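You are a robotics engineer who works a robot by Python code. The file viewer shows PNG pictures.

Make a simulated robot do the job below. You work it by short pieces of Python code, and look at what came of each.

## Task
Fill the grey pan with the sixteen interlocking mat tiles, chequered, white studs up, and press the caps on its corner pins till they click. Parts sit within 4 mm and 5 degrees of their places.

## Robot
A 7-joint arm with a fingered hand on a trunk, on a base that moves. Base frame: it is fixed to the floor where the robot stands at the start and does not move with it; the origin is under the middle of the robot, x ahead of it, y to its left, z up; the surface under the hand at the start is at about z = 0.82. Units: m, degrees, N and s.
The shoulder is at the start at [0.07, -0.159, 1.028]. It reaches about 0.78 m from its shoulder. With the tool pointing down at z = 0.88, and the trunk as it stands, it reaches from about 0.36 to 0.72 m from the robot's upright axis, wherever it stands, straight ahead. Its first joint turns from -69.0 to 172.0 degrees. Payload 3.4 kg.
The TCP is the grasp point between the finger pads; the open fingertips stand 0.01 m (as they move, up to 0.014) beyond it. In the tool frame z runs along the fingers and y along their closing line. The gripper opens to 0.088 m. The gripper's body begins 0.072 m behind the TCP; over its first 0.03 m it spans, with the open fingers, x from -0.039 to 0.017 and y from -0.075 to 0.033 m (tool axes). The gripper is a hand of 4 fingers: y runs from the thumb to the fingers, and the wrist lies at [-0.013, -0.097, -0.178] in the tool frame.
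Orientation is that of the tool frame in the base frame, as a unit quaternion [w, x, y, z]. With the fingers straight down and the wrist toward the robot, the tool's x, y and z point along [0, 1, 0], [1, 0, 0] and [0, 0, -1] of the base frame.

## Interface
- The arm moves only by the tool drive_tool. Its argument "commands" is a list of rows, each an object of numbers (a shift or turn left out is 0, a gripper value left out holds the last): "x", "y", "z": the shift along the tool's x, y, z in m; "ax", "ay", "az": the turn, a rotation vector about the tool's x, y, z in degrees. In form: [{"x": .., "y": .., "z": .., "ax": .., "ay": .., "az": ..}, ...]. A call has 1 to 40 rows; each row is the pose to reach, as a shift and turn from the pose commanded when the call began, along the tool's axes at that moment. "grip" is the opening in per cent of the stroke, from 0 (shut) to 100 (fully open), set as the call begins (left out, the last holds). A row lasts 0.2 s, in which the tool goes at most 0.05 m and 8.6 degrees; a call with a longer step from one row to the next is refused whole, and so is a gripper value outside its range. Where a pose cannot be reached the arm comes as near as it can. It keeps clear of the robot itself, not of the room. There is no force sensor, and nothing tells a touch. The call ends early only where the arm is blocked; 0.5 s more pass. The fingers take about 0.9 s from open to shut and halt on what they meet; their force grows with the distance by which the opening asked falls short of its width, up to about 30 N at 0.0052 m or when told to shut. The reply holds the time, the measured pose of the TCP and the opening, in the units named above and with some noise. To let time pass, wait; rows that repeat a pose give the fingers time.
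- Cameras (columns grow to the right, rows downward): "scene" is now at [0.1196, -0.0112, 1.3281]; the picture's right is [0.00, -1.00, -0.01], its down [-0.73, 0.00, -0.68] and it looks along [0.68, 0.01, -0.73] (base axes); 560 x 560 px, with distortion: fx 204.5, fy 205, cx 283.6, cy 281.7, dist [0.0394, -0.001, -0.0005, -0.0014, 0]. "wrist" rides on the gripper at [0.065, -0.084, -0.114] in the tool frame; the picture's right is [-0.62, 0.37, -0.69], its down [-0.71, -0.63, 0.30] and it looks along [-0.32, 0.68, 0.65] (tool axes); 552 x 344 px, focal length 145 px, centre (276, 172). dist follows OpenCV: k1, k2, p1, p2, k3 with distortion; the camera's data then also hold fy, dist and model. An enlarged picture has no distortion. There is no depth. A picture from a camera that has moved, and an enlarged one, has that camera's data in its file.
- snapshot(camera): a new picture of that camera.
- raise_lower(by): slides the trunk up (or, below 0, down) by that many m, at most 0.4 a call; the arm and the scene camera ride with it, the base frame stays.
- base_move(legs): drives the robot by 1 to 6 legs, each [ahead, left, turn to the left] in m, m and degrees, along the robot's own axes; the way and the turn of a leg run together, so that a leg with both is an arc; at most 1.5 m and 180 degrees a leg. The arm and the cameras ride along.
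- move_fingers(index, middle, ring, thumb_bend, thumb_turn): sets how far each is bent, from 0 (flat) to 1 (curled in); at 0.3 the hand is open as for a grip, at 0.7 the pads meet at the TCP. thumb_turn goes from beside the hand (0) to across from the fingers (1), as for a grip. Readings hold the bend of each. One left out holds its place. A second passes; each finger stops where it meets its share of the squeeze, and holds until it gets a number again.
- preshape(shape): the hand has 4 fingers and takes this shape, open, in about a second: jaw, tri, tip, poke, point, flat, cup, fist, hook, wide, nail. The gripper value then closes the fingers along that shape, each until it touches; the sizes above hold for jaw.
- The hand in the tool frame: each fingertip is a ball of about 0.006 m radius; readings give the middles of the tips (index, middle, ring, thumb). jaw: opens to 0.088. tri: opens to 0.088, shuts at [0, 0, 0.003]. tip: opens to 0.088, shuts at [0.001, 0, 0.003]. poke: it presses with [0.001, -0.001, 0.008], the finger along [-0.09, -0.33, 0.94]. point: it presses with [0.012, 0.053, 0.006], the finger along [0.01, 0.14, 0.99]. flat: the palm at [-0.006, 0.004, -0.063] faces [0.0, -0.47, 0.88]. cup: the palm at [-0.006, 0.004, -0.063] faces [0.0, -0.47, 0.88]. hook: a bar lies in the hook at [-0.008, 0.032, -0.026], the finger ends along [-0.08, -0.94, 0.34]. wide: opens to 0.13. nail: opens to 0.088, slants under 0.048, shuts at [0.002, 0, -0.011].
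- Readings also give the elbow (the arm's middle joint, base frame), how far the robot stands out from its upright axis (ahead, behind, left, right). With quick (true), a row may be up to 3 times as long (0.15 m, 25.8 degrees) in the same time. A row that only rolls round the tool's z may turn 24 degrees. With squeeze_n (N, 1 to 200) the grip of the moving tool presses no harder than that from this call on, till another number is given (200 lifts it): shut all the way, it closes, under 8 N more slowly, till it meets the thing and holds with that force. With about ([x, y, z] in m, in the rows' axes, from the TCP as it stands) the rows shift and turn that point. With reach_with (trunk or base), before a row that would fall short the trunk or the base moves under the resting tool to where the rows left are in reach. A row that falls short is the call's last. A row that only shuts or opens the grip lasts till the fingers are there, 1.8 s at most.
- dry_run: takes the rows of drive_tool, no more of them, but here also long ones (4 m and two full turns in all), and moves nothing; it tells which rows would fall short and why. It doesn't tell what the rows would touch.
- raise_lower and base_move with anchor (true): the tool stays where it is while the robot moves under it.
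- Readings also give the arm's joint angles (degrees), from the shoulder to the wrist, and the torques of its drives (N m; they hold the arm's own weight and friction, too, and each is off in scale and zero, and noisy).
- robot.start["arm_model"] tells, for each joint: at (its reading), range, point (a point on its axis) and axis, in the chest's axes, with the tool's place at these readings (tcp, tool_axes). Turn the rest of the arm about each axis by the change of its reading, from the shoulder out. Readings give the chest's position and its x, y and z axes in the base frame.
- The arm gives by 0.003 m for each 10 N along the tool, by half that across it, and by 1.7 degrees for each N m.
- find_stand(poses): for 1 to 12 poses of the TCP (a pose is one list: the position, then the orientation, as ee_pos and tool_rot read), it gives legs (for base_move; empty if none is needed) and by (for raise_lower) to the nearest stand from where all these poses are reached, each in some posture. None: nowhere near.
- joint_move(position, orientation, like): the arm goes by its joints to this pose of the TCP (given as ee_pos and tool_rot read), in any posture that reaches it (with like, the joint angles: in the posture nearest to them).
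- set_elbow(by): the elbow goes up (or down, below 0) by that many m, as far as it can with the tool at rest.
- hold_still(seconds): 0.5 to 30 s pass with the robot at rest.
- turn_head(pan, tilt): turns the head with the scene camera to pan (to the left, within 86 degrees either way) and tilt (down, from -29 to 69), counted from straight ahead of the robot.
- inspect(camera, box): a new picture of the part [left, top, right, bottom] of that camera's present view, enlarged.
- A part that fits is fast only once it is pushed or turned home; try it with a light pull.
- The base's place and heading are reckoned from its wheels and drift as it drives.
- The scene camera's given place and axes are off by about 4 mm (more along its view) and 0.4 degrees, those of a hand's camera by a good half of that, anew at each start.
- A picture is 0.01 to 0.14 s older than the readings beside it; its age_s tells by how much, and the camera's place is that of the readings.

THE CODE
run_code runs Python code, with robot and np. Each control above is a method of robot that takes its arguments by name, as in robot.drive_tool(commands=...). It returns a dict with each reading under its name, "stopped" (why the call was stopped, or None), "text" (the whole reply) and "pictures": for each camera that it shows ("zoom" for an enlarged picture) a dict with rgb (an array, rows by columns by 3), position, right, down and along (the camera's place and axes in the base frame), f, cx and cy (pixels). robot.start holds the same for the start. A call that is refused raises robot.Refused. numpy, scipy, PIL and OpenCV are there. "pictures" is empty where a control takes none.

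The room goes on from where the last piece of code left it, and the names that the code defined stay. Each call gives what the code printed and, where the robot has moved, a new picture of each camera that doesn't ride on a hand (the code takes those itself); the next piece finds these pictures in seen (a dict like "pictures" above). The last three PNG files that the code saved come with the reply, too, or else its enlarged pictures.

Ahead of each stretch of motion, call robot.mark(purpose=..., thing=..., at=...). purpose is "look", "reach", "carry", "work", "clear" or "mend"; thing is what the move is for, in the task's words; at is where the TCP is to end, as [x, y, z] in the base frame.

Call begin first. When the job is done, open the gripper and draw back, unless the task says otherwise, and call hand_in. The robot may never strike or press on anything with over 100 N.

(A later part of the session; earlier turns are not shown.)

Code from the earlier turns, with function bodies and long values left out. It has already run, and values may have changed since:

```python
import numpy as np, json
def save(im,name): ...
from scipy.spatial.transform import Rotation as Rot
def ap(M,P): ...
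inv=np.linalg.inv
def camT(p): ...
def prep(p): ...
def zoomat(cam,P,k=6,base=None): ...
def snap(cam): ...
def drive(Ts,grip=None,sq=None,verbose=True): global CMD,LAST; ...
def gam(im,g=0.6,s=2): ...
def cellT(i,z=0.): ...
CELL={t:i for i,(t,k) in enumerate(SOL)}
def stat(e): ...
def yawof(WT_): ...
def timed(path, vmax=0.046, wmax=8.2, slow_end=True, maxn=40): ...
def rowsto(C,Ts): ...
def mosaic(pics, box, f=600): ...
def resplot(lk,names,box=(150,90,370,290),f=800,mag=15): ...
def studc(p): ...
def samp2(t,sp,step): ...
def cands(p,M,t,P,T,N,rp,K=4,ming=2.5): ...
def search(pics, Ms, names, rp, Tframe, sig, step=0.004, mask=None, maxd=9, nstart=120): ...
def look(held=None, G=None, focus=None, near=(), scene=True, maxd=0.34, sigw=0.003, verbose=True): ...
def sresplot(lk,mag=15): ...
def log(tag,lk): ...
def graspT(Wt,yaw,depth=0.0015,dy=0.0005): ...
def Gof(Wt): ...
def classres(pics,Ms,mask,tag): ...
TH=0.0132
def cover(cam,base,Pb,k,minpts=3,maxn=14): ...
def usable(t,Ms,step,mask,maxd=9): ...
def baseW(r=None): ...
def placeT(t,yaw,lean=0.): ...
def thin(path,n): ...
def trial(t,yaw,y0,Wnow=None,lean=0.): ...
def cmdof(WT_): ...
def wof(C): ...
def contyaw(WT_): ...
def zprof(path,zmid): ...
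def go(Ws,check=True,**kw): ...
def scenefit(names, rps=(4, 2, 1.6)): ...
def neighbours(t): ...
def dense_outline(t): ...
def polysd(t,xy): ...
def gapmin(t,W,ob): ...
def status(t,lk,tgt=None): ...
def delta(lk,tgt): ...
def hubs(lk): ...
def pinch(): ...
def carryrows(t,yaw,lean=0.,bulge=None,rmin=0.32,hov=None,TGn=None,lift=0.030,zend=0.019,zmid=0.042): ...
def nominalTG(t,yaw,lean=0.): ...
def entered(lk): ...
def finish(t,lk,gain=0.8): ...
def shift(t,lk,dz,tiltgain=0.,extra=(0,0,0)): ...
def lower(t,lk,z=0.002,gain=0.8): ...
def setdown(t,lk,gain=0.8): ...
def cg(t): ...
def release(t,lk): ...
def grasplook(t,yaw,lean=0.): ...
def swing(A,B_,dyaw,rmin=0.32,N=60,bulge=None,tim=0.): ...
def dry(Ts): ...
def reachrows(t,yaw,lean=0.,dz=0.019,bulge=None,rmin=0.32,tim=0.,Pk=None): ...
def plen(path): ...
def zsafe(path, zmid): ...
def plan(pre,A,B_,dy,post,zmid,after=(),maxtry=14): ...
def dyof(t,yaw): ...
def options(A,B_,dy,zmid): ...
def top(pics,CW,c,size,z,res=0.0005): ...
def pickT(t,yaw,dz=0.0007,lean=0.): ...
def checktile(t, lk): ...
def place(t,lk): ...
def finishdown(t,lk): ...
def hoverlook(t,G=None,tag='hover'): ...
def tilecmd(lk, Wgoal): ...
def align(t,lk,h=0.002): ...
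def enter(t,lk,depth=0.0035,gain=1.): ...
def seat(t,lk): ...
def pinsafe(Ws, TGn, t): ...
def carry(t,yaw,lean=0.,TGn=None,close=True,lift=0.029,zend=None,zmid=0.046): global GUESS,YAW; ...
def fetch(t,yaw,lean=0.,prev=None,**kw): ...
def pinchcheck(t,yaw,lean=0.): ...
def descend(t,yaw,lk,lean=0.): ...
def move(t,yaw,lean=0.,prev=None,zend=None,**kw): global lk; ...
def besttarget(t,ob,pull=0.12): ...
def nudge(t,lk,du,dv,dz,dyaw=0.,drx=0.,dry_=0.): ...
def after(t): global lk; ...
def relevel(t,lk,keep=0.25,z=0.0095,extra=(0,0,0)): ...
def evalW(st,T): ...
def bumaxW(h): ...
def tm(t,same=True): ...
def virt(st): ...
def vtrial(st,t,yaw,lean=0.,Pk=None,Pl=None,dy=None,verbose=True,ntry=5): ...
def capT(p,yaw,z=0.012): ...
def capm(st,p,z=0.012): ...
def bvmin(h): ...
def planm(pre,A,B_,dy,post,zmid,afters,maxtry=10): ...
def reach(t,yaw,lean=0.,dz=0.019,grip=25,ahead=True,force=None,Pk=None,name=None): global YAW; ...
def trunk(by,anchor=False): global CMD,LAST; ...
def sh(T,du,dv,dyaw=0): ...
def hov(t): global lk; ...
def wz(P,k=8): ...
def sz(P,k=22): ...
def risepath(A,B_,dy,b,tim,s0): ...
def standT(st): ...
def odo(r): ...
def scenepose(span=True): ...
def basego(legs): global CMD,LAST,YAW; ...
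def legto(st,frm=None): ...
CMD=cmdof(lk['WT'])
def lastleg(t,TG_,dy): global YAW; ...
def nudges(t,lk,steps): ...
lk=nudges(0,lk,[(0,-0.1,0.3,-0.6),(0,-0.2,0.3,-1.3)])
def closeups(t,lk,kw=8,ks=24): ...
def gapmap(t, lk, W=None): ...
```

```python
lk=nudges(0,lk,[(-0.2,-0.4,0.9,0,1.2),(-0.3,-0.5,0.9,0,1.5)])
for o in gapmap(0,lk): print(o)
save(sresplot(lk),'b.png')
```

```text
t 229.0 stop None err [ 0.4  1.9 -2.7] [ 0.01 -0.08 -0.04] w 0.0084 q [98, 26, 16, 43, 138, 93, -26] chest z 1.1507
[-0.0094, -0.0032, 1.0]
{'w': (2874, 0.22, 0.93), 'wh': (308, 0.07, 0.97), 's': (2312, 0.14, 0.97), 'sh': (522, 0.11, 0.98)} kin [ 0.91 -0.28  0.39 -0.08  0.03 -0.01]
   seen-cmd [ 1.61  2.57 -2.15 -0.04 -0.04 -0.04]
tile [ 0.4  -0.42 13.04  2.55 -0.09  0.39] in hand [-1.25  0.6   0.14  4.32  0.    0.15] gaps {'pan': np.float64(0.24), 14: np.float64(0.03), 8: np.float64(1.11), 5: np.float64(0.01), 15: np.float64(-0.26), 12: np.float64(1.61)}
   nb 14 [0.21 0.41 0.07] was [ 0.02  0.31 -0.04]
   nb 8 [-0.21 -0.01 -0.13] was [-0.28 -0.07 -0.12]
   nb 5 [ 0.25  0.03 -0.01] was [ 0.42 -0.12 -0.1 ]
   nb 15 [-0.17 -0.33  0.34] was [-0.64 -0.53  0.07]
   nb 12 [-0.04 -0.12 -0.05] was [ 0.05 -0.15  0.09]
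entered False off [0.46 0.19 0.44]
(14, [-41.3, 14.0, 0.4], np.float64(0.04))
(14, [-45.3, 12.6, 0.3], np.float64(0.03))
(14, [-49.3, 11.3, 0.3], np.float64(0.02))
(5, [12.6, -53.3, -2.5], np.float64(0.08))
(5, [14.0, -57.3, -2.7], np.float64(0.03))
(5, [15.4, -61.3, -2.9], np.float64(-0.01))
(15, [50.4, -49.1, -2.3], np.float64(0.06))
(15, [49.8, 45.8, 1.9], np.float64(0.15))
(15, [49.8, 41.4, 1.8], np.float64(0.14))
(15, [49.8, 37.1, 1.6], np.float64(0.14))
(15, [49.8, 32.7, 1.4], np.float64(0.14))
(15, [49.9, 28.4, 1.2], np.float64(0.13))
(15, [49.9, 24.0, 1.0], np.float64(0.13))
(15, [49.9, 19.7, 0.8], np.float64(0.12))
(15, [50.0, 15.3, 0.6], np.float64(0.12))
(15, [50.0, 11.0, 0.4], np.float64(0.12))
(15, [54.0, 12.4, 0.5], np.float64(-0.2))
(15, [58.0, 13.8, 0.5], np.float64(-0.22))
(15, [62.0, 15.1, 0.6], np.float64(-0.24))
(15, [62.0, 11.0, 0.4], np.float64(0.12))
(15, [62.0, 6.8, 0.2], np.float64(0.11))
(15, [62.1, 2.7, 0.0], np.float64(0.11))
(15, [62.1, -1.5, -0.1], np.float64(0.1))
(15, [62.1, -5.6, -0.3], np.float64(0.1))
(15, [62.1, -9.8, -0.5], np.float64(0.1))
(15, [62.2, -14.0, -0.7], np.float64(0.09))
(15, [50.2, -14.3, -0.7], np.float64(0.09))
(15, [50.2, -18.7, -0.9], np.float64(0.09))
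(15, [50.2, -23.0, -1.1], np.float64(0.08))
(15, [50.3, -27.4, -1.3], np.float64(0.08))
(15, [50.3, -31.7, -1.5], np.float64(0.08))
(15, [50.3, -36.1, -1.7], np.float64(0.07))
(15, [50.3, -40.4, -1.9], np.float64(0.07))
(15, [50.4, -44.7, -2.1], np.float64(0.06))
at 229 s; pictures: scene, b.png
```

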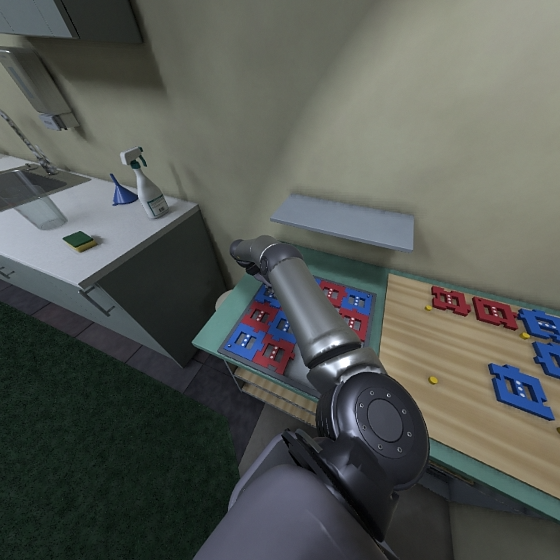

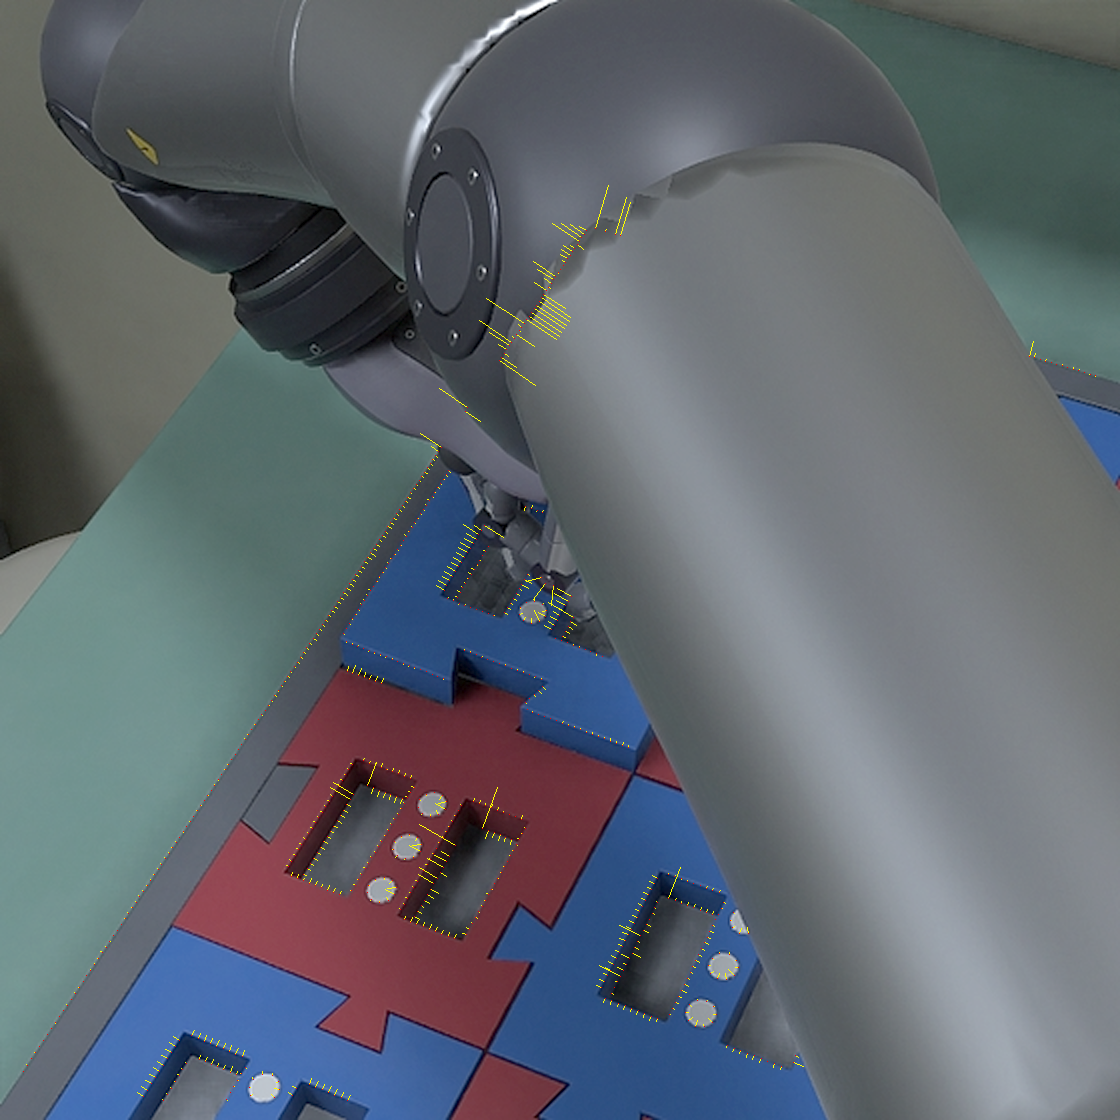

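```python
lk=nudges(0,lk,[(-0.3,-0.1,0.1,-0.7),(-0.4,-0.15,0.1,-1.3)])
for o in gapmap(0,lk): 
    if o[2]<0.1: print(o)
save(sresplot(lk),'b.png')
```

```text
t 229.6 stop None err [ 1.2  1.7 -2.6] [ 0.12  0.07 -0.76] w 0.009 q [98, 26, 17, 43, 138, 93, -26] chest z 1.1507
[-0.0093, -0.0032, 1.0]
{'w': (3452, 0.22, 0.93), 'wh': (361, 0.09, 0.95), 's': (2326, 0.14, 0.97), 'sh': (531, 0.12, 0.98)} kin [ 2.23 -1.23 -0.03 -0.12 -0.04 -0.02]
   seen-cmd [ 2.47  2.54 -1.99  0.07 -0.12  0.59]
tile [ 0.51 -0.52 13.34  2.02  0.15  0.32] in hand [-1.6   0.49  0.09  3.66 -0.29 -0.44] gaps {'pan': np.float64(0.53), 14: np.float64(-0.14), 8: np.float64(0.9), 5: np.float64(0.07), 15: np.float64(0.02), 12: np.float64(1.55)}
   nb 14 [0.21 0.41 0.07] was [ 0.02  0.31 -0.04]
   nb 8 [-0.2  -0.05 -0.07] was [-0.28 -0.07 -0.12]
   nb 5 [ 0.24 -0.04  0.03] was [ 0.42 -0.12 -0.1 ]
   nb 15 [-0.17 -0.33  0.35] was [-0.64 -0.53  0.07]
   nb 12 [-0.05 -0.12 -0.04] was [ 0.05 -0.15  0.09]
entered False off [ 0.52 -0.02  0.36]
(14, [-41.3, 13.8, 0.8], np.float64(-0.15))
(14, [-45.2, 12.5, 0.7], np.float64(-0.15))
(14, [-49.2, 11.1, 0.7], np.float64(-0.15))
(5, [14.0, -57.6, -1.9], np.float64(0.09))
(5, [15.4, -61.6, -2.1], np.float64(0.05))
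(15, [50.4, -49.4, -1.7], np.float64(0.08))
(15, [49.9, 45.5, 1.6], np.float64(0.02))
(15, [49.9, 41.1, 1.5], np.float64(0.02))
(15, [49.9, 36.8, 1.3], np.float64(0.03))
(15, [49.9, 32.4, 1.2], np.float64(0.03))
(15, [50.0, 28.1, 1.0], np.float64(0.03))
(15, [50.0, 23.7, 0.9], np.float64(0.04))
(15, [50.0, 19.4, 0.7], np.float64(0.04))
(15, [50.0, 15.1, 0.6], np.float64(0.04))
(15, [54.1, 12.1, 0.4], np.float64(0.08))
(15, [58.0, 13.5, 0.5], np.float64(0.07))
(15, [62.0, 14.8, 0.5], np.float64(0.04))
(15, [62.1, 10.7, 0.4], np.float64(0.04))
(15, [62.1, 6.5, 0.2], np.float64(0.05))
(15, [62.1, 2.4, 0.1], np.float64(0.05))
(15, [62.1, -1.8, -0.1], np.float64(0.05))
(15, [62.2, -5.9, -0.2], np.float64(0.06))
(15, [62.2, -10.1, -0.4], np.float64(0.06))
(15, [62.2, -14.3, -0.5], np.float64(0.06))
(15, [50.2, -14.6, -0.5], np.float64(0.06))
(15, [50.2, -19.0, -0.6], np.float64(0.06))
(15, [50.2, -23.3, -0.8], np.float64(0.07))
(15, [50.3, -27.7, -1.0], np.float64(0.07))
(15, [50.3, -32.0, -1.1], np.float64(0.07))
(15, [50.3, -36.4, -1.3], np.float64(0.08))
(15, [50.3, -40.7, -1.4], np.float64(0.08))
(15, [50.4, -45.0, -1.6], np.float64(0.08))
at 230 s; pictures: scene, b.png
```

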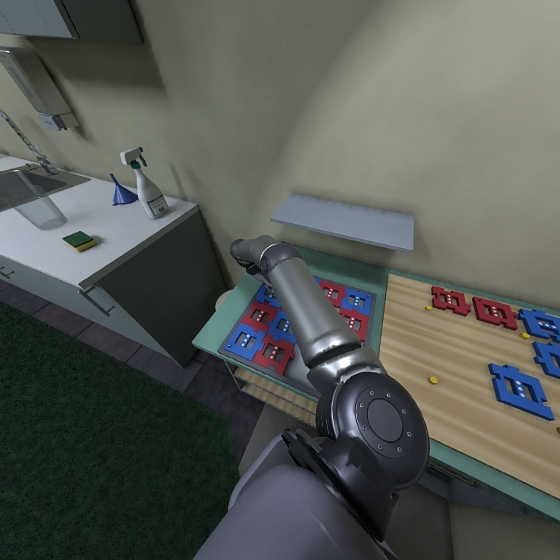

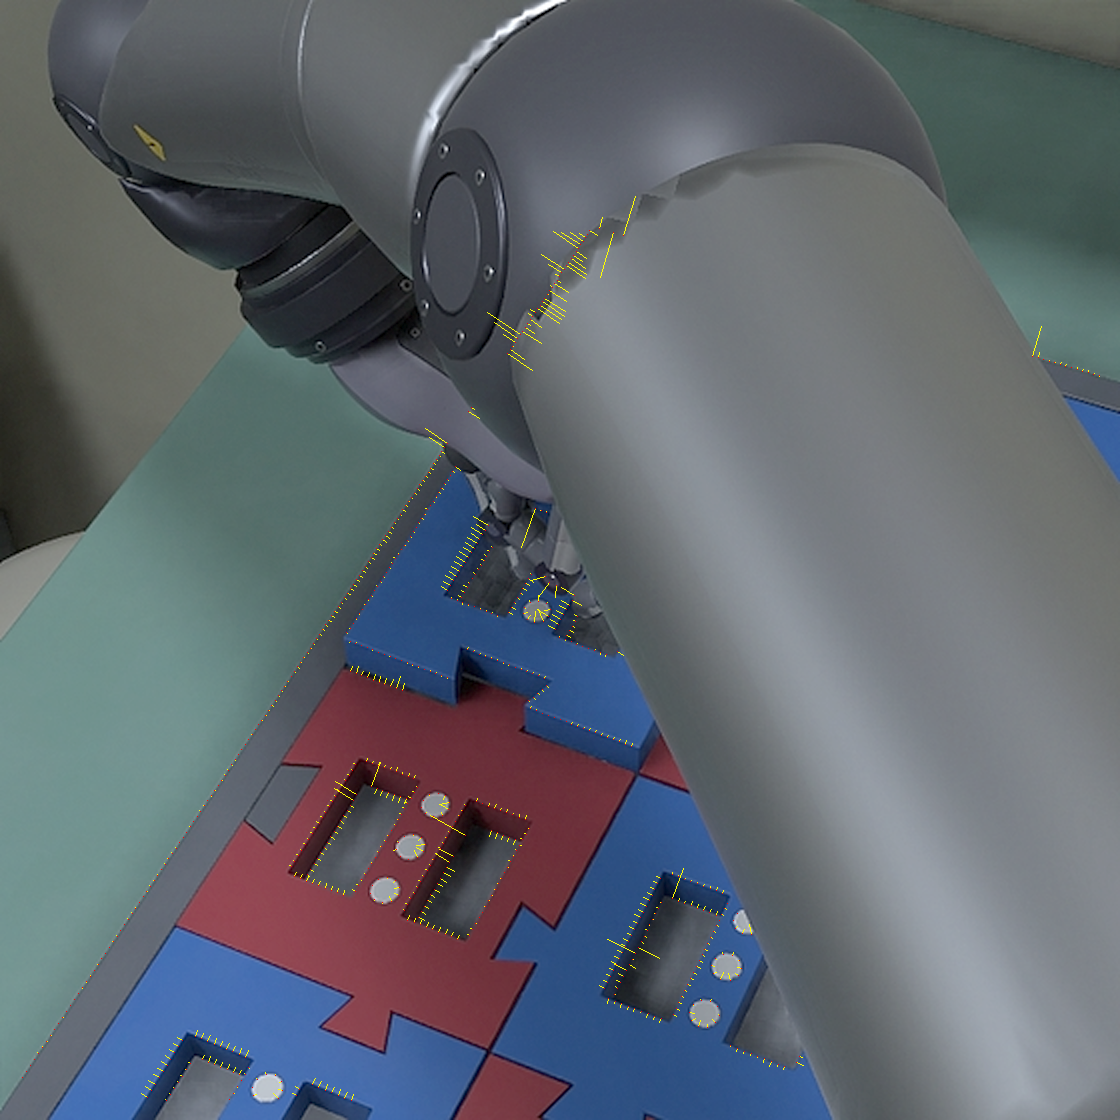

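```python
lk=nudges(0,lk,[(-0.5,0.15,0.0),(-0.55,0.25,-1.0,0,-0.5),(-0.55,0.4,-3.2,0,-1.5)])
for o in gapmap(0,lk): 
    if o[2]<0.1: print(o)
save(sresplot(lk),'b.png')
```

```text
t 230.7 stop None err [1.1 1.7 1.7] [ 0.14  0.24 -0.07] w 0.009 q [95, 25, 17, 39, 139, 95, -26] chest z 1.1508
[-0.0098, -0.0036, 0.9999]
{'w': (2916, 0.21, 0.92), 'wh': (280, 0.08, 0.97), 's': (2282, 0.14, 0.97), 'sh': (470, 0.11, 0.97)} kin [ 0.98  0.04 -0.98  0.04  0.04 -0.1 ]
   seen-cmd [ 2.03  2.04  0.24  0.14 -0.18 -0.13]
tile [-0.43 -0.75 12.9   2.75 -0.15  0.09] in hand [-1.55  0.71 -0.43  5.82 -0.11 -0.96] gaps {'pan': np.float64(0.78), 14: np.float64(0.07), 8: np.float64(1.1), 5: np.float64(0.17), 15: np.float64(0.07), 12: np.float64(0.78)}
   nb 14 [0.21 0.42 0.07] was [ 0.02  0.31 -0.04]
   nb 8 [-0.21 -0.05 -0.13] was [-0.28 -0.07 -0.12]
   nb 5 [ 0.24  0.   -0.01] was [ 0.42 -0.12 -0.1 ]
   nb 15 [-0.2  -0.34  0.34] was [-0.64 -0.53  0.07]
   nb 12 [-0.08 -0.12 -0.03] was [ 0.05 -0.15  0.09]
entered False off [-0.33 -0.08  0.14]
(14, [-38.0, 2.0, -0.3], np.float64(0.09))
(14, [-38.1, 6.5, -0.1], np.float64(0.09))
(14, [-38.1, 10.9, 0.1], np.float64(0.09))
(14, [-50.1, 11.3, 0.1], np.float64(0.09))
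(14, [-50.1, 15.5, 0.3], np.float64(0.09))
(14, [-50.1, 19.7, 0.5], np.float64(0.09))
(14, [-50.1, 24.0, 0.7], np.float64(0.09))
(14, [-50.1, 28.2, 1.0], np.float64(0.08))
(14, [-50.1, 32.4, 1.2], np.float64(0.08))
(14, [-50.1, 36.7, 1.4], np.float64(0.08))
(14, [-50.1, 40.9, 1.6], np.float64(0.08))
(14, [-50.1, 45.2, 1.8], np.float64(0.08))
(14, [-50.1, 49.4, 2.0], np.float64(0.08))
(15, [53.2, 11.8, 0.4], np.float64(0.09))
(15, [57.2, 13.2, 0.5], np.float64(0.09))
at 231 s; pictures: scene, b.png
```

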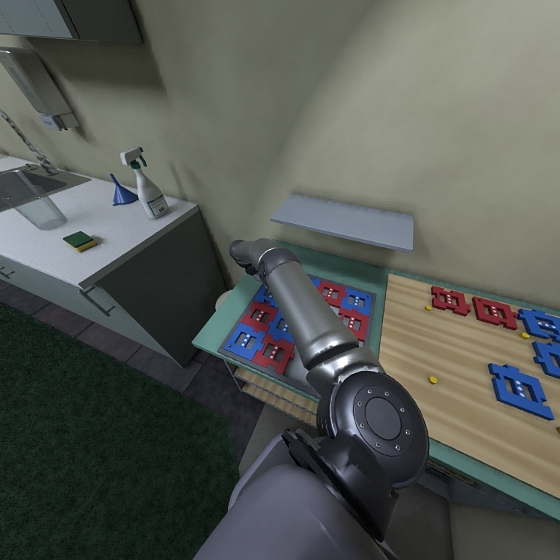

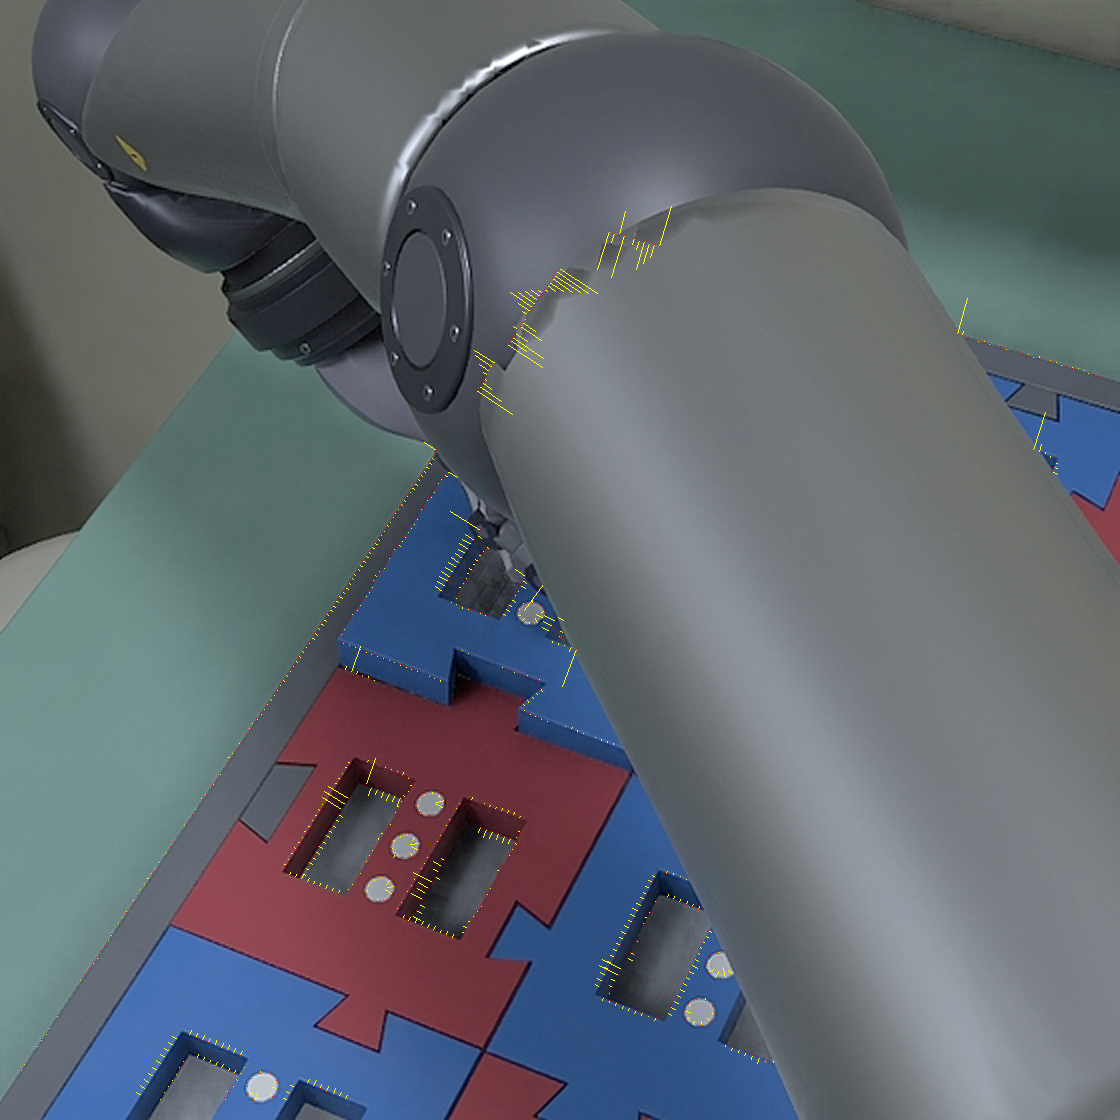

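```python
lk=nudges(0,lk,[(0.3,-0.1,0.6),(0.8,-0.25,0.6),(1.2,-0.35,0.5)])
for o in gapmap(0,lk): 
    if o[2]<0.12: print(o)
save(sresplot(lk),'b.png')
```

```text
t 231.4 stop None err [-0.1  2.2  1.3] [ 0.01  0.02 -0.07] w 0.009 q [95, 25, 17, 39, 139, 96, -26] chest z 1.1495
[-0.0101, -0.0036, 0.9999]
{'w': (2923, 0.22, 0.92), 'wh': (219, 0.1, 0.96), 's': (2284, 0.14, 0.97), 'sh': (455, 0.12, 0.98)} kin [ 1.03  0.09 -0.93 -0.    0.05 -0.1 ]
   seen-cmd [ 0.72  2.43 -0.12  0.04 -0.1  -0.14]
tile [-0.19 -0.65 13.02  2.25 -0.09  0.2 ] in hand [-1.2   0.64 -0.4   5.43 -0.06 -1.07] gaps {'pan': np.float64(0.71), 14: np.float64(0.06), 8: np.float64(0.9), 5: np.float64(0.41), 15: np.float64(0.04), 12: np.float64(0.94)}
   nb 14 [0.2  0.42 0.06] was [ 0.02  0.31 -0.04]
   nb 8 [-0.2  -0.03 -0.13] was [-0.28 -0.07 -0.12]
   nb 5 [ 0.24 -0.02 -0.01] was [ 0.42 -0.12 -0.1 ]
   nb 15 [-0.17 -0.33  0.35] was [-0.64 -0.53  0.07]
   nb 12 [-0.08 -0.13 -0.04] was [ 0.05 -0.15  0.09]
entered False off [-0.13 -0.1   0.25]
(14, [-41.9, 13.9, 0.3], np.float64(0.06))
(14, [-45.9, 12.5, 0.3], np.float64(0.06))
(14, [-49.9, 11.1, 0.2], np.float64(0.07))
(15, [53.4, 11.9, 0.4], np.float64(0.06))
(15, [57.4, 13.3, 0.4], np.float64(0.06))
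(15, [61.4, 14.6, 0.5], np.float64(0.05))
at 231 s; pictures: scene, b.png
```

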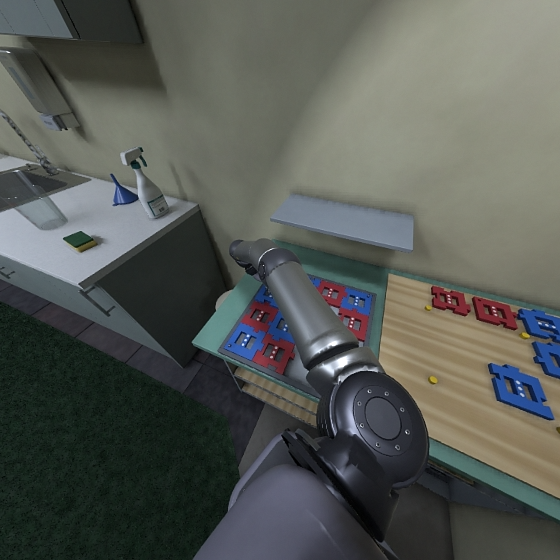

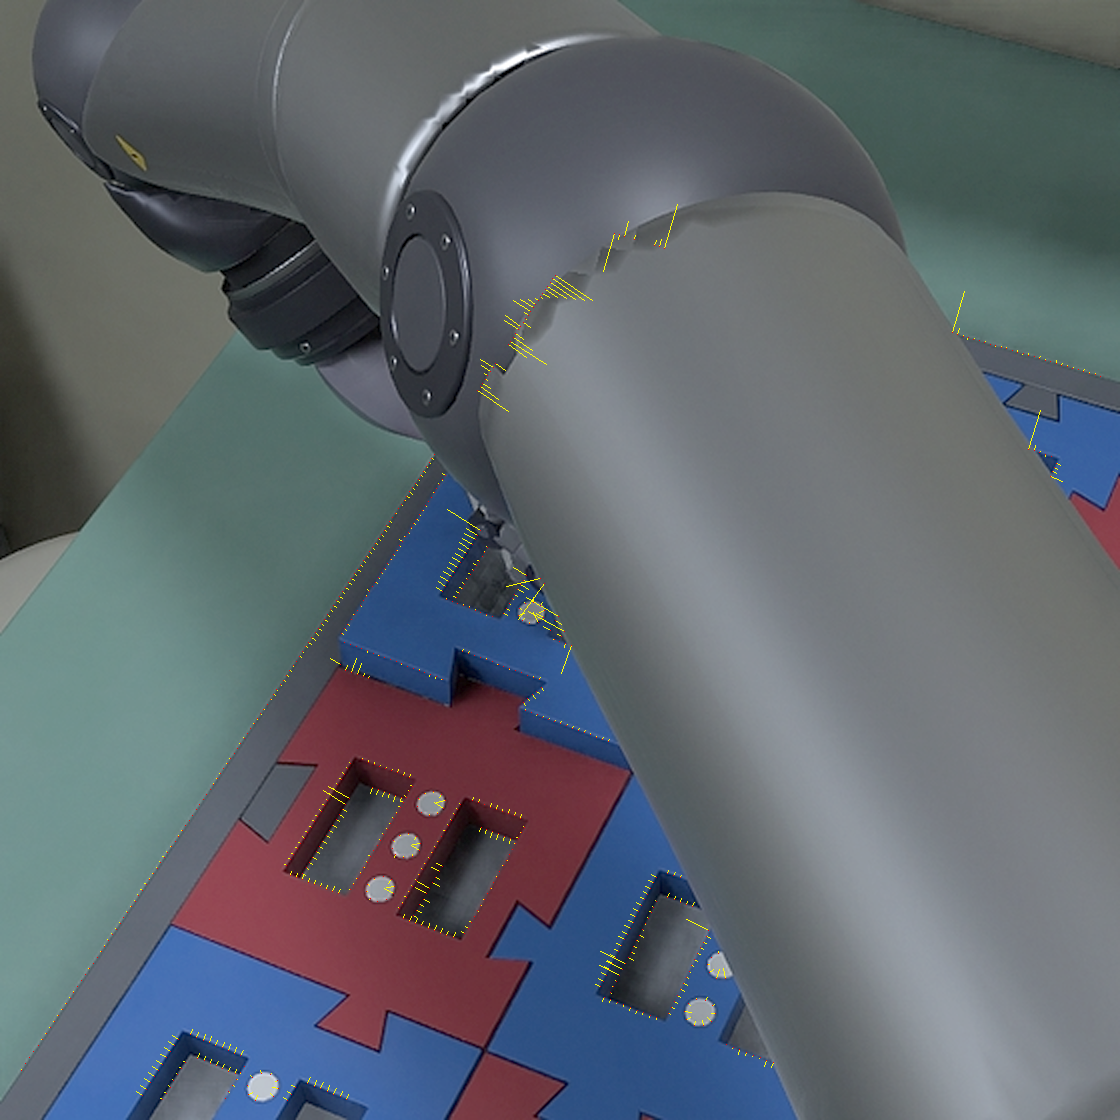

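```python
lk=nudges(0,lk,[(-0.5,-0.4,0.7,-0.3),(-0.7,-1.0,0.7,-0.6),(-0.7,-1.5,0.6,-0.8)])
for o in gapmap(0,lk): 
    if o[2]<0.12: print(o)
save(sresplot(lk),'b.png')
```

```text
t 232.2 stop None err [0.6 3.2 0.7] [ 0.35  0.03 -0.42] w 0.009 q [96, 25, 17, 40, 139, 95, -26] chest z 1.1495
[-0.0099, -0.0033, 0.9999]
{'w': (2955, 0.23, 0.91), 'wh': (299, 0.08, 0.97), 's': (2285, 0.14, 0.97), 'sh': (498, 0.1, 0.96)} kin [ 1.46 -0.1   0.63 -0.07  0.11 -0.06]
   seen-cmd [ 1.35  3.63 -0.7   0.34 -0.17  0.18]
tile [-0.21 -0.9  12.96  2.62 -0.12  0.18] in hand [-1.17  0.56 -0.34  5.48 -0.1  -1.53] gaps {'pan': np.float64(0.89), 14: np.float64(-0.07), 8: np.float64(0.8), 5: np.float64(0.21), 15: np.float64(0.22), 12: np.float64(0.83)}
   nb 14 [0.19 0.42 0.06] was [ 0.02  0.31 -0.04]
   nb 8 [-0.21 -0.04 -0.13] was [-0.28 -0.07 -0.12]
   nb 5 [ 0.23  0.03 -0.02] was [ 0.42 -0.12 -0.1 ]
   nb 15 [-0.18 -0.34  0.33] was [-0.64 -0.53  0.07]
   nb 12 [-0.07 -0.13  0.01] was [ 0.05 -0.15  0.09]
entered False off [-0.12 -0.26  0.24]
(14, [-41.9, 13.7, 0.3], np.float64(-0.08))
(14, [-45.9, 12.3, 0.3], np.float64(-0.07))
(14, [-49.9, 11.0, 0.2], np.float64(-0.06))
at 232 s; pictures: scene, b.png
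```

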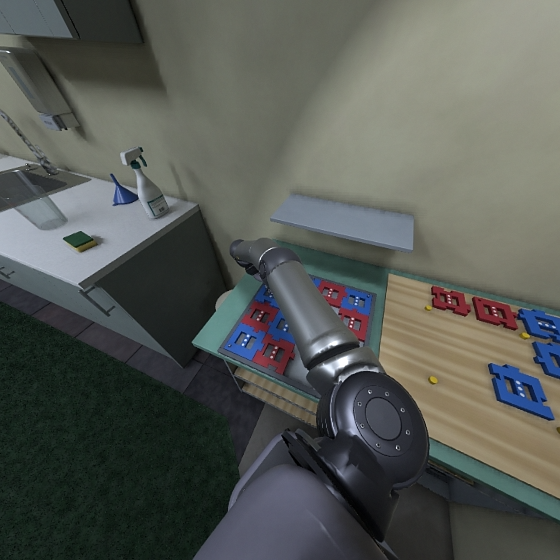

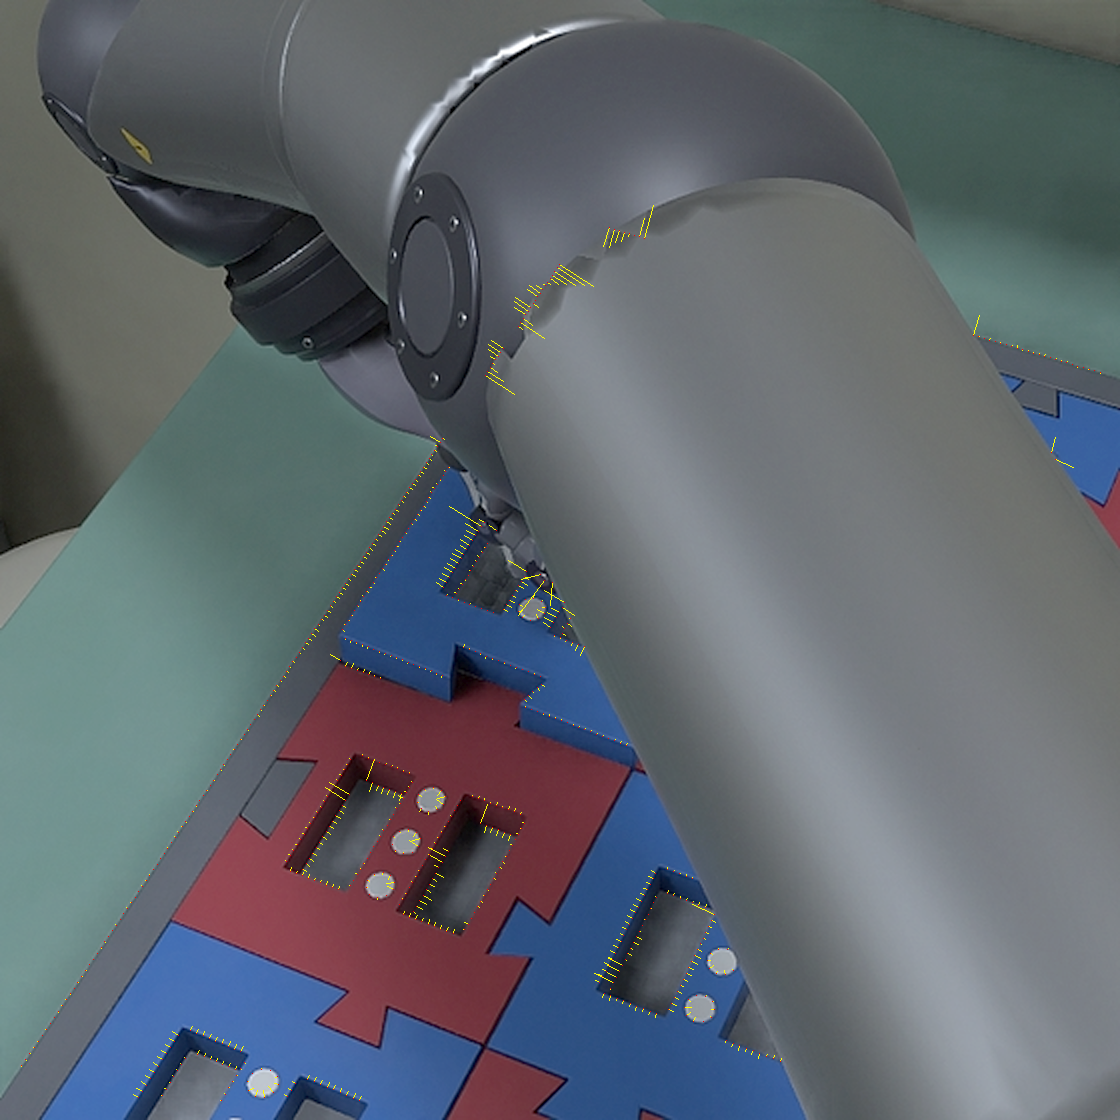

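```python
lk=nudges(0,lk,[(0.1,-0.4,-0.3,0,0,1.5),(0.3,-0.7,-1.2,0,0,3.0)])
for o in gapmap(0,lk): 
    if o[2]<0.12: print(o)
closeups(0,lk,kw=9)
```

```text
t 233.2 stop None err [ 0.6  3.8 -0.7] [ 0.27  0.4  -0.43] w 0.009 q [93, 25, 18, 35, 140, 98, -30] chest z 1.1519
[-0.0097, -0.0028, 0.9999]
{'w': (2919, 0.24, 0.9), 'wh': (317, 0.08, 0.97), 's': (2316, 0.14, 0.96), 'sh': (441, 0.12, 0.97)} kin [ 0.21  1.05  1.02 -0.1   0.09 -0.07]
   seen-cmd [ 1.35  3.97 -0.62  0.3  -0.34  0.28]
tile [ 0.42 -1.02 11.69  1.62  1.98 -0.04] in hand [-0.83  0.28 -0.24  4.56  0.66 -1.21] gaps {'pan': np.float64(1.33), 14: np.float64(-0.3), 8: np.float64(0.75), 5: np.float64(0.14), 15: np.float64(0.18), 12: np.float64(0.7)}
   nb 14 [0.25 0.43 0.05] was [ 0.02  0.31 -0.04]
   nb 8 [-0.17 -0.07 -0.15] was [-0.28 -0.07 -0.12]
   nb 5 [ 0.21 -0.16  0.02] was [ 0.42 -0.12 -0.1 ]
   nb 15 [-0.19 -0.35  0.35] was [-0.64 -0.53  0.07]
   nb 12 [-0.07 -0.13 -0.04] was [ 0.05 -0.15  0.09]
entered False off [ 0.03 -0.58  0.  ]
(14, [-41.6, 13.5, 0.3], np.float64(-0.33))
(14, [-45.6, 12.2, 0.4], np.float64(-0.31))
(14, [-49.6, 10.8, 0.5], np.float64(-0.29))
at 233 s; pictures: scene, a.png, b.png
```

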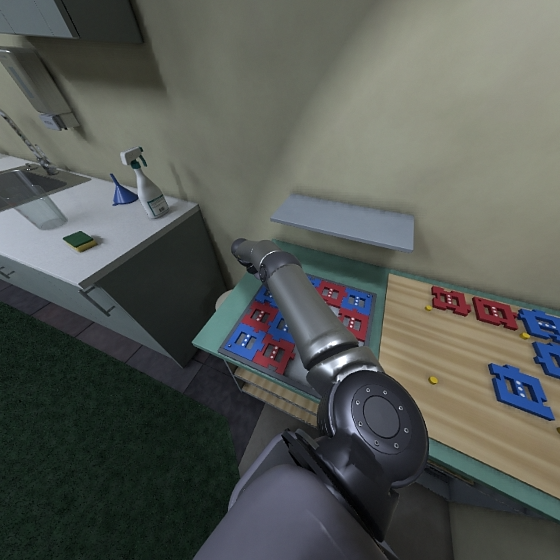

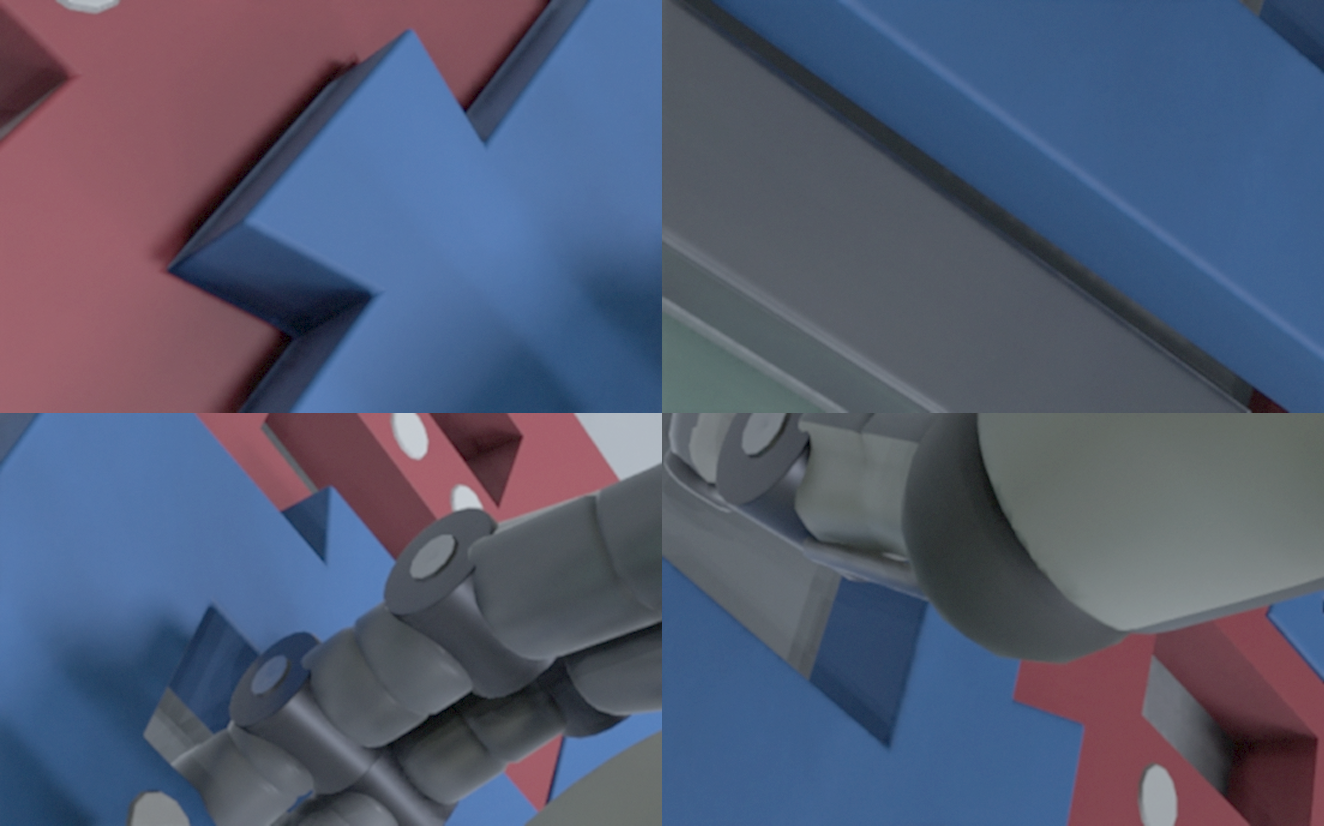

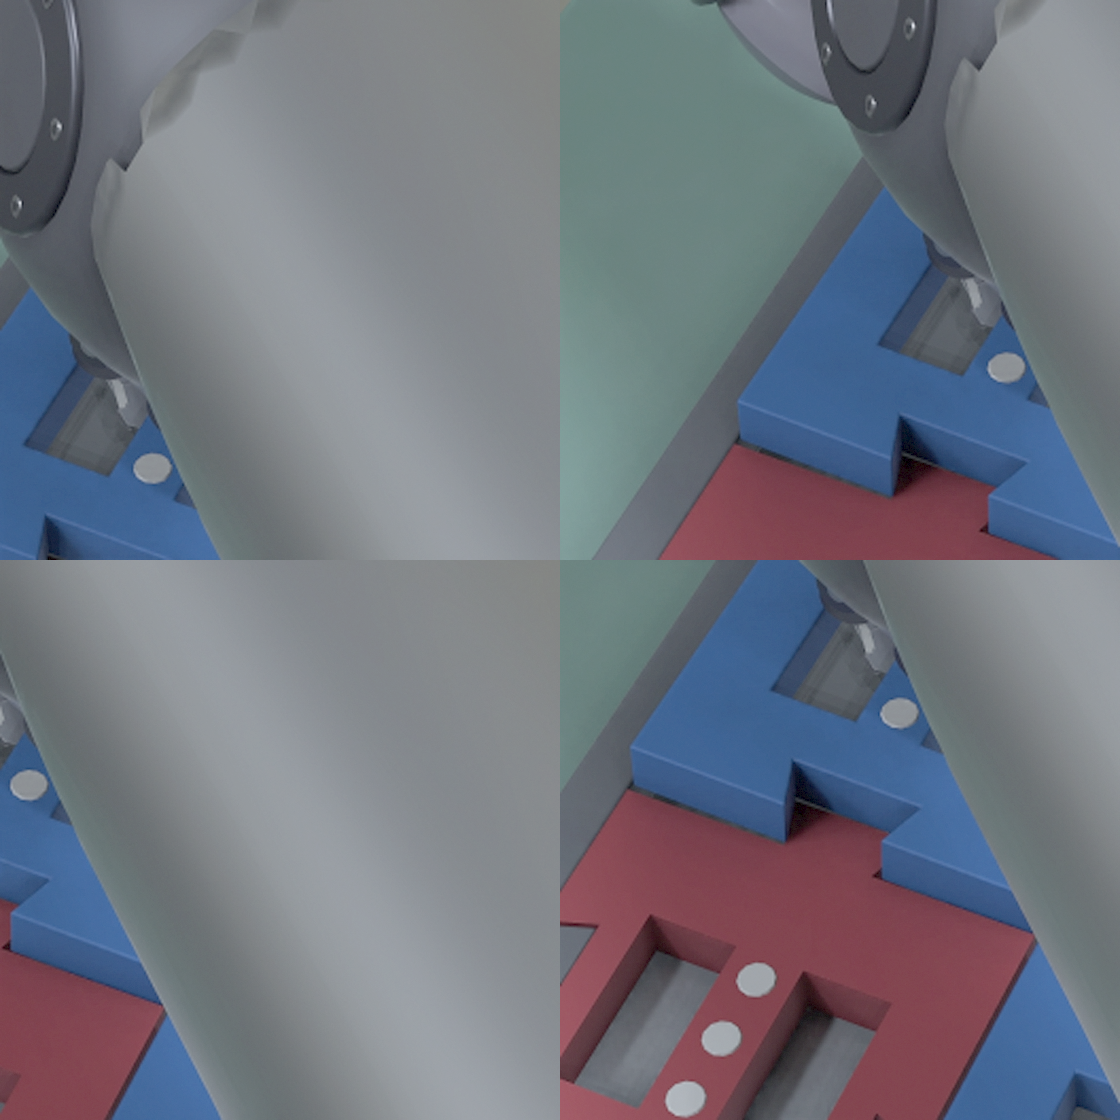

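```python
lk=nudges(0,lk,[(0,1.5,0),(0,2.6,0,-0.2),(0,3.5,0,-0.4)])
for o in gapmap(0,lk): 
    if o[2]<0.12: print(o)
save(sresplot(lk),'b.png')
```

```text
t 234.3 stop None err [ 1.8  1.  -2. ] [ 0.47  0.17 -0.39] w 0.009 q [92, 25, 18, 33, 140, 99, -30] chest z 1.1501
[-0.0094, -0.0034, 1.0]
{'w': (2873, 0.25, 0.91), 'wh': (289, 0.09, 0.96), 's': (2391, 0.13, 0.97), 'sh': (360, 0.1, 1.0)} kin [ 0.31  0.23 -0.52 -0.06  0.01 -0.07]
   seen-cmd [ 2.17  1.74 -1.91  0.41 -0.33  0.17]
tile [ 1.32e+00 -1.00e-02  1.03e+01  5.40e-01  4.41e+00 -1.70e-01] in hand [-0.75  0.54 -0.15  3.24 -1.7  -1.63] gaps {'pan': np.float64(0.47), 14: np.float64(0.38), 8: np.float64(0.79), 5: np.float64(0.41), 15: np.float64(0.3), 12: np.float64(1.45)}
   nb 14 [0.24 0.41 0.06] was [ 0.02  0.31 -0.04]
   nb 8 [-0.2  -0.09 -0.15] was [-0.28 -0.07 -0.12]
   nb 5 [ 0.21 -0.2  -0.02] was [ 0.42 -0.12 -0.1 ]
   nb 15 [ 0.05 -0.18 -0.02] was [-0.64 -0.53  0.07]
   nb 12 [-0.09 -0.14  0.06] was [ 0.05 -0.15  0.09]
entered False off [ 0.06 -0.06 -0.09]
at 234 s; pictures: scene, b.png
```

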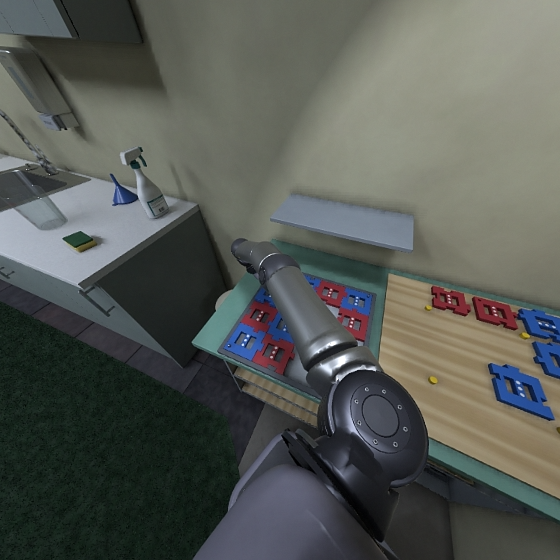

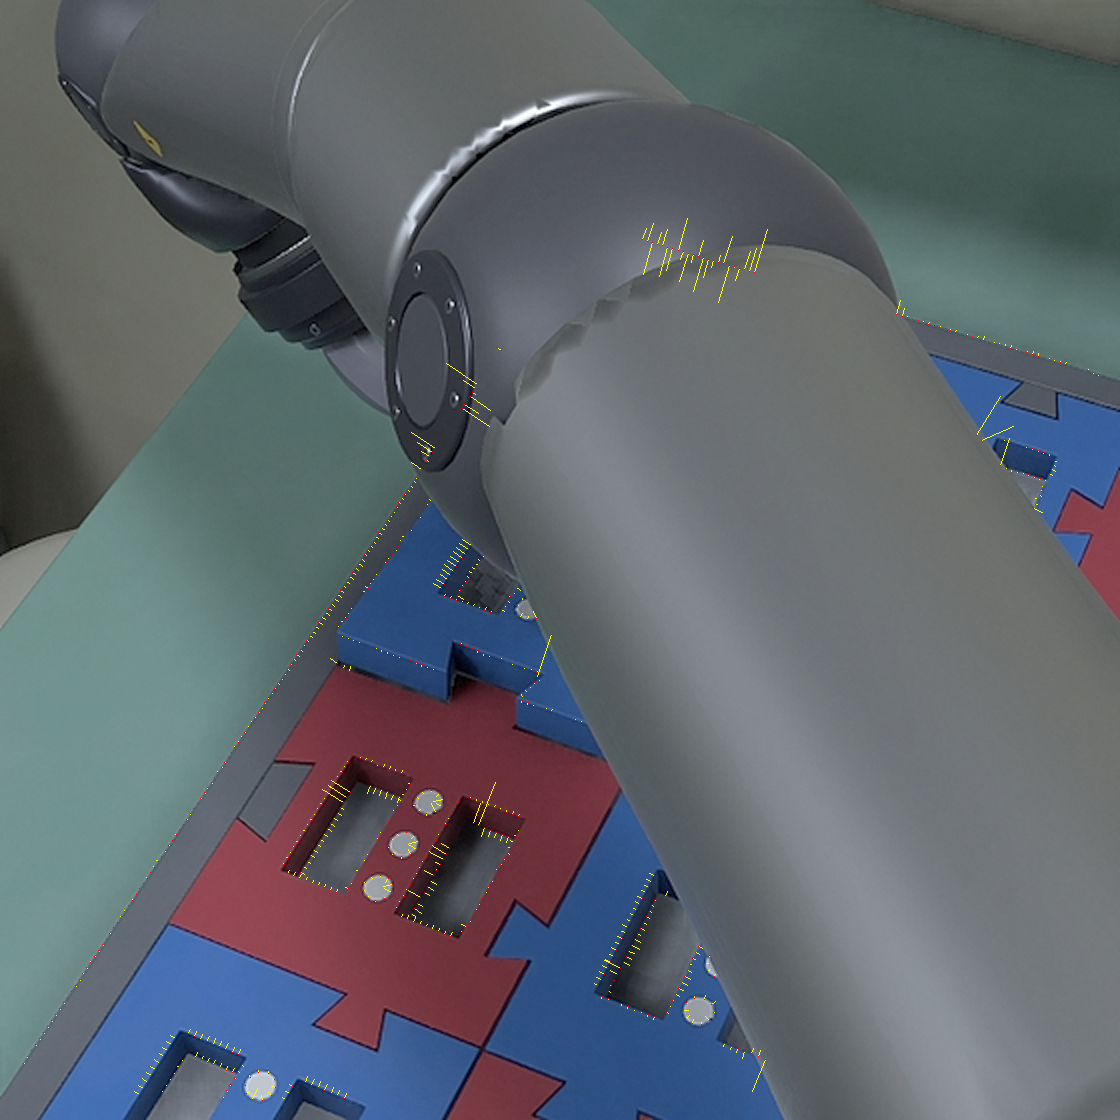

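```python
lk=nudges(0,lk,[(-0.3,0,-0.8,0,-0.1,-2.0),(-0.7,-0.1,-3.0,0,-0.3,-4.2)])
for o in gapmap(0,lk): 
    if o[2]<0.12: print(o)
if entered(lk):
    lk,ok=finishdown(0,lk)
    if ok: after(0)
save(sresplot(lk),'b.png')
```

```text
t 235.1 stop None err [ 0.6  1.3 -0.7] [ 0.3  -0.11 -0.52] w 0.0095 q [95, 25, 17, 39, 138, 95, -25] chest z 1.1501
[-0.0092, -0.0032, 1.0]
{'w': (2825, 0.22, 0.91), 'wh': (231, 0.1, 0.95), 's': (2317, 0.14, 0.97), 'sh': (430, 0.08, 0.97)} kin [ 1.39 -0.95  0.33 -0.14  0.13 -0.04]
   seen-cmd [ 1.87  1.99 -1.33  0.21  0.16  0.35]
tile [ 0.46  0.29  8.04 -0.68  1.68 -0.37] in hand [-0.6   0.35 -0.28  2.48 -2.67 -1.28] gaps {'pan': np.float64(0.3), 14: np.float64(0.24), 8: np.float64(0.97), 5: np.float64(0.11), 15: np.float64(0.4), 12: np.float64(1.45)}
   nb 14 [0.18 0.4  0.05] was [ 0.02  0.31 -0.04]
   nb 8 [-0.2  -0.08 -0.1 ] was [-0.28 -0.07 -0.12]
   nb 5 [ 0.15 -0.12  0.05] was [ 0.42 -0.12 -0.1 ]
   nb 15 [ 0.07 -0.23 -0.02] was [-0.64 -0.53  0.07]
   nb 12 [-0.12 -0.16 -0.04] was [ 0.05 -0.15  0.09]
entered True off [-0.08  0.01 -0.26]
(5, [-14.9, -61.4, -4.0], np.float64(0.11))
t 235.9 stop None err [ 0.9  0.6 -1.6] [ 0.21 -0.28 -0.16] w 0.0095 q [95, 25, 17, 42, 138, 92, -23] chest z 1.1501
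[-0.0092, -0.0032, 1.0]
{'w': (2557, 0.22, 0.9), 'wh': (150, 0.08, 0.91), 's': (2279, 0.14, 0.97), 'sh': (193, 0.2, 0.95)} kin [ 0.42  0.13  0.81 -0.22  0.1  -0.11]
   seen-cmd [ 1.82  1.99 -1.6   0.26  0.12  0.05]
tile [-0.06 -0.03 -0.17  0.42  0.19 -0.49] in hand [-0.67  0.04 -0.27  2.95 -2.63 -1.06] gaps {'pan': np.float64(0.26), 14: np.float64(-0.04), 8: np.float64(1.25), 5: np.float64(-0.22), 15: np.float64(0.37), 12: np.float64(1.4)}
   nb 14 [ 0.22  0.29 -0.01] was [ 0.02  0.31 -0.04]
   nb 8 [-0.13 -0.08 -0.13] was [-0.28 -0.07 -0.12]
   nb 5 [ 0.19 -0.15  0.05] was [ 0.42 -0.12 -0.1 ]
   nb 15 [ 0.35 -0.36  0.02] was [-0.64 -0.53  0.07]
   nb 12 [-0.08 -0.17 -0.02] was [ 0.05 -0.15  0.09]
t 237.2 stop None err [ 0.6  0.5 -1.5] [ 0.21 -0.28 -0.05] w 0.0211 q [95, 25, 17, 42, 138, 92, -23] chest z 1.1501
{'w': (3040, 0.21, 0.89), 'wh': (226, 0.09, 0.95), 's': (2284, 0.14, 0.97), 'sh': (183, 0.2, 0.95)} kin [ 0.42  0.08  0.9  -0.21  0.09 -0.11]
tile [ 0.02 -0.07 -0.16  0.16  0.09 -0.41] in hand [-0.29 -0.03 -0.19  2.69 -2.53 -1.24] gaps {'pan': np.float64(0.43), 14: np.float64(0.12), 8: np.float64(1.05), 5: np.float64(0.01), 15: np.float64(0.41), 12: np.float64(1.34)}
   nb 14 [ 0.23  0.28 -0.  ] was [ 0.22  0.29 -0.01]
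   nb 8 [-0.15 -0.08 -0.11] was [-0.13 -0.08 -0.13]
   nb 5 [ 0.18 -0.15  0.04] was [ 0.19 -0.15  0.05]
   nb 15 [ 0.35 -0.36  0.03] was [ 0.35 -0.36  0.02]
   nb 12 [-0.1  -0.18 -0.1 ] was [-0.08 -0.17 -0.02]
at 237 s; pictures: scene, b.png
```

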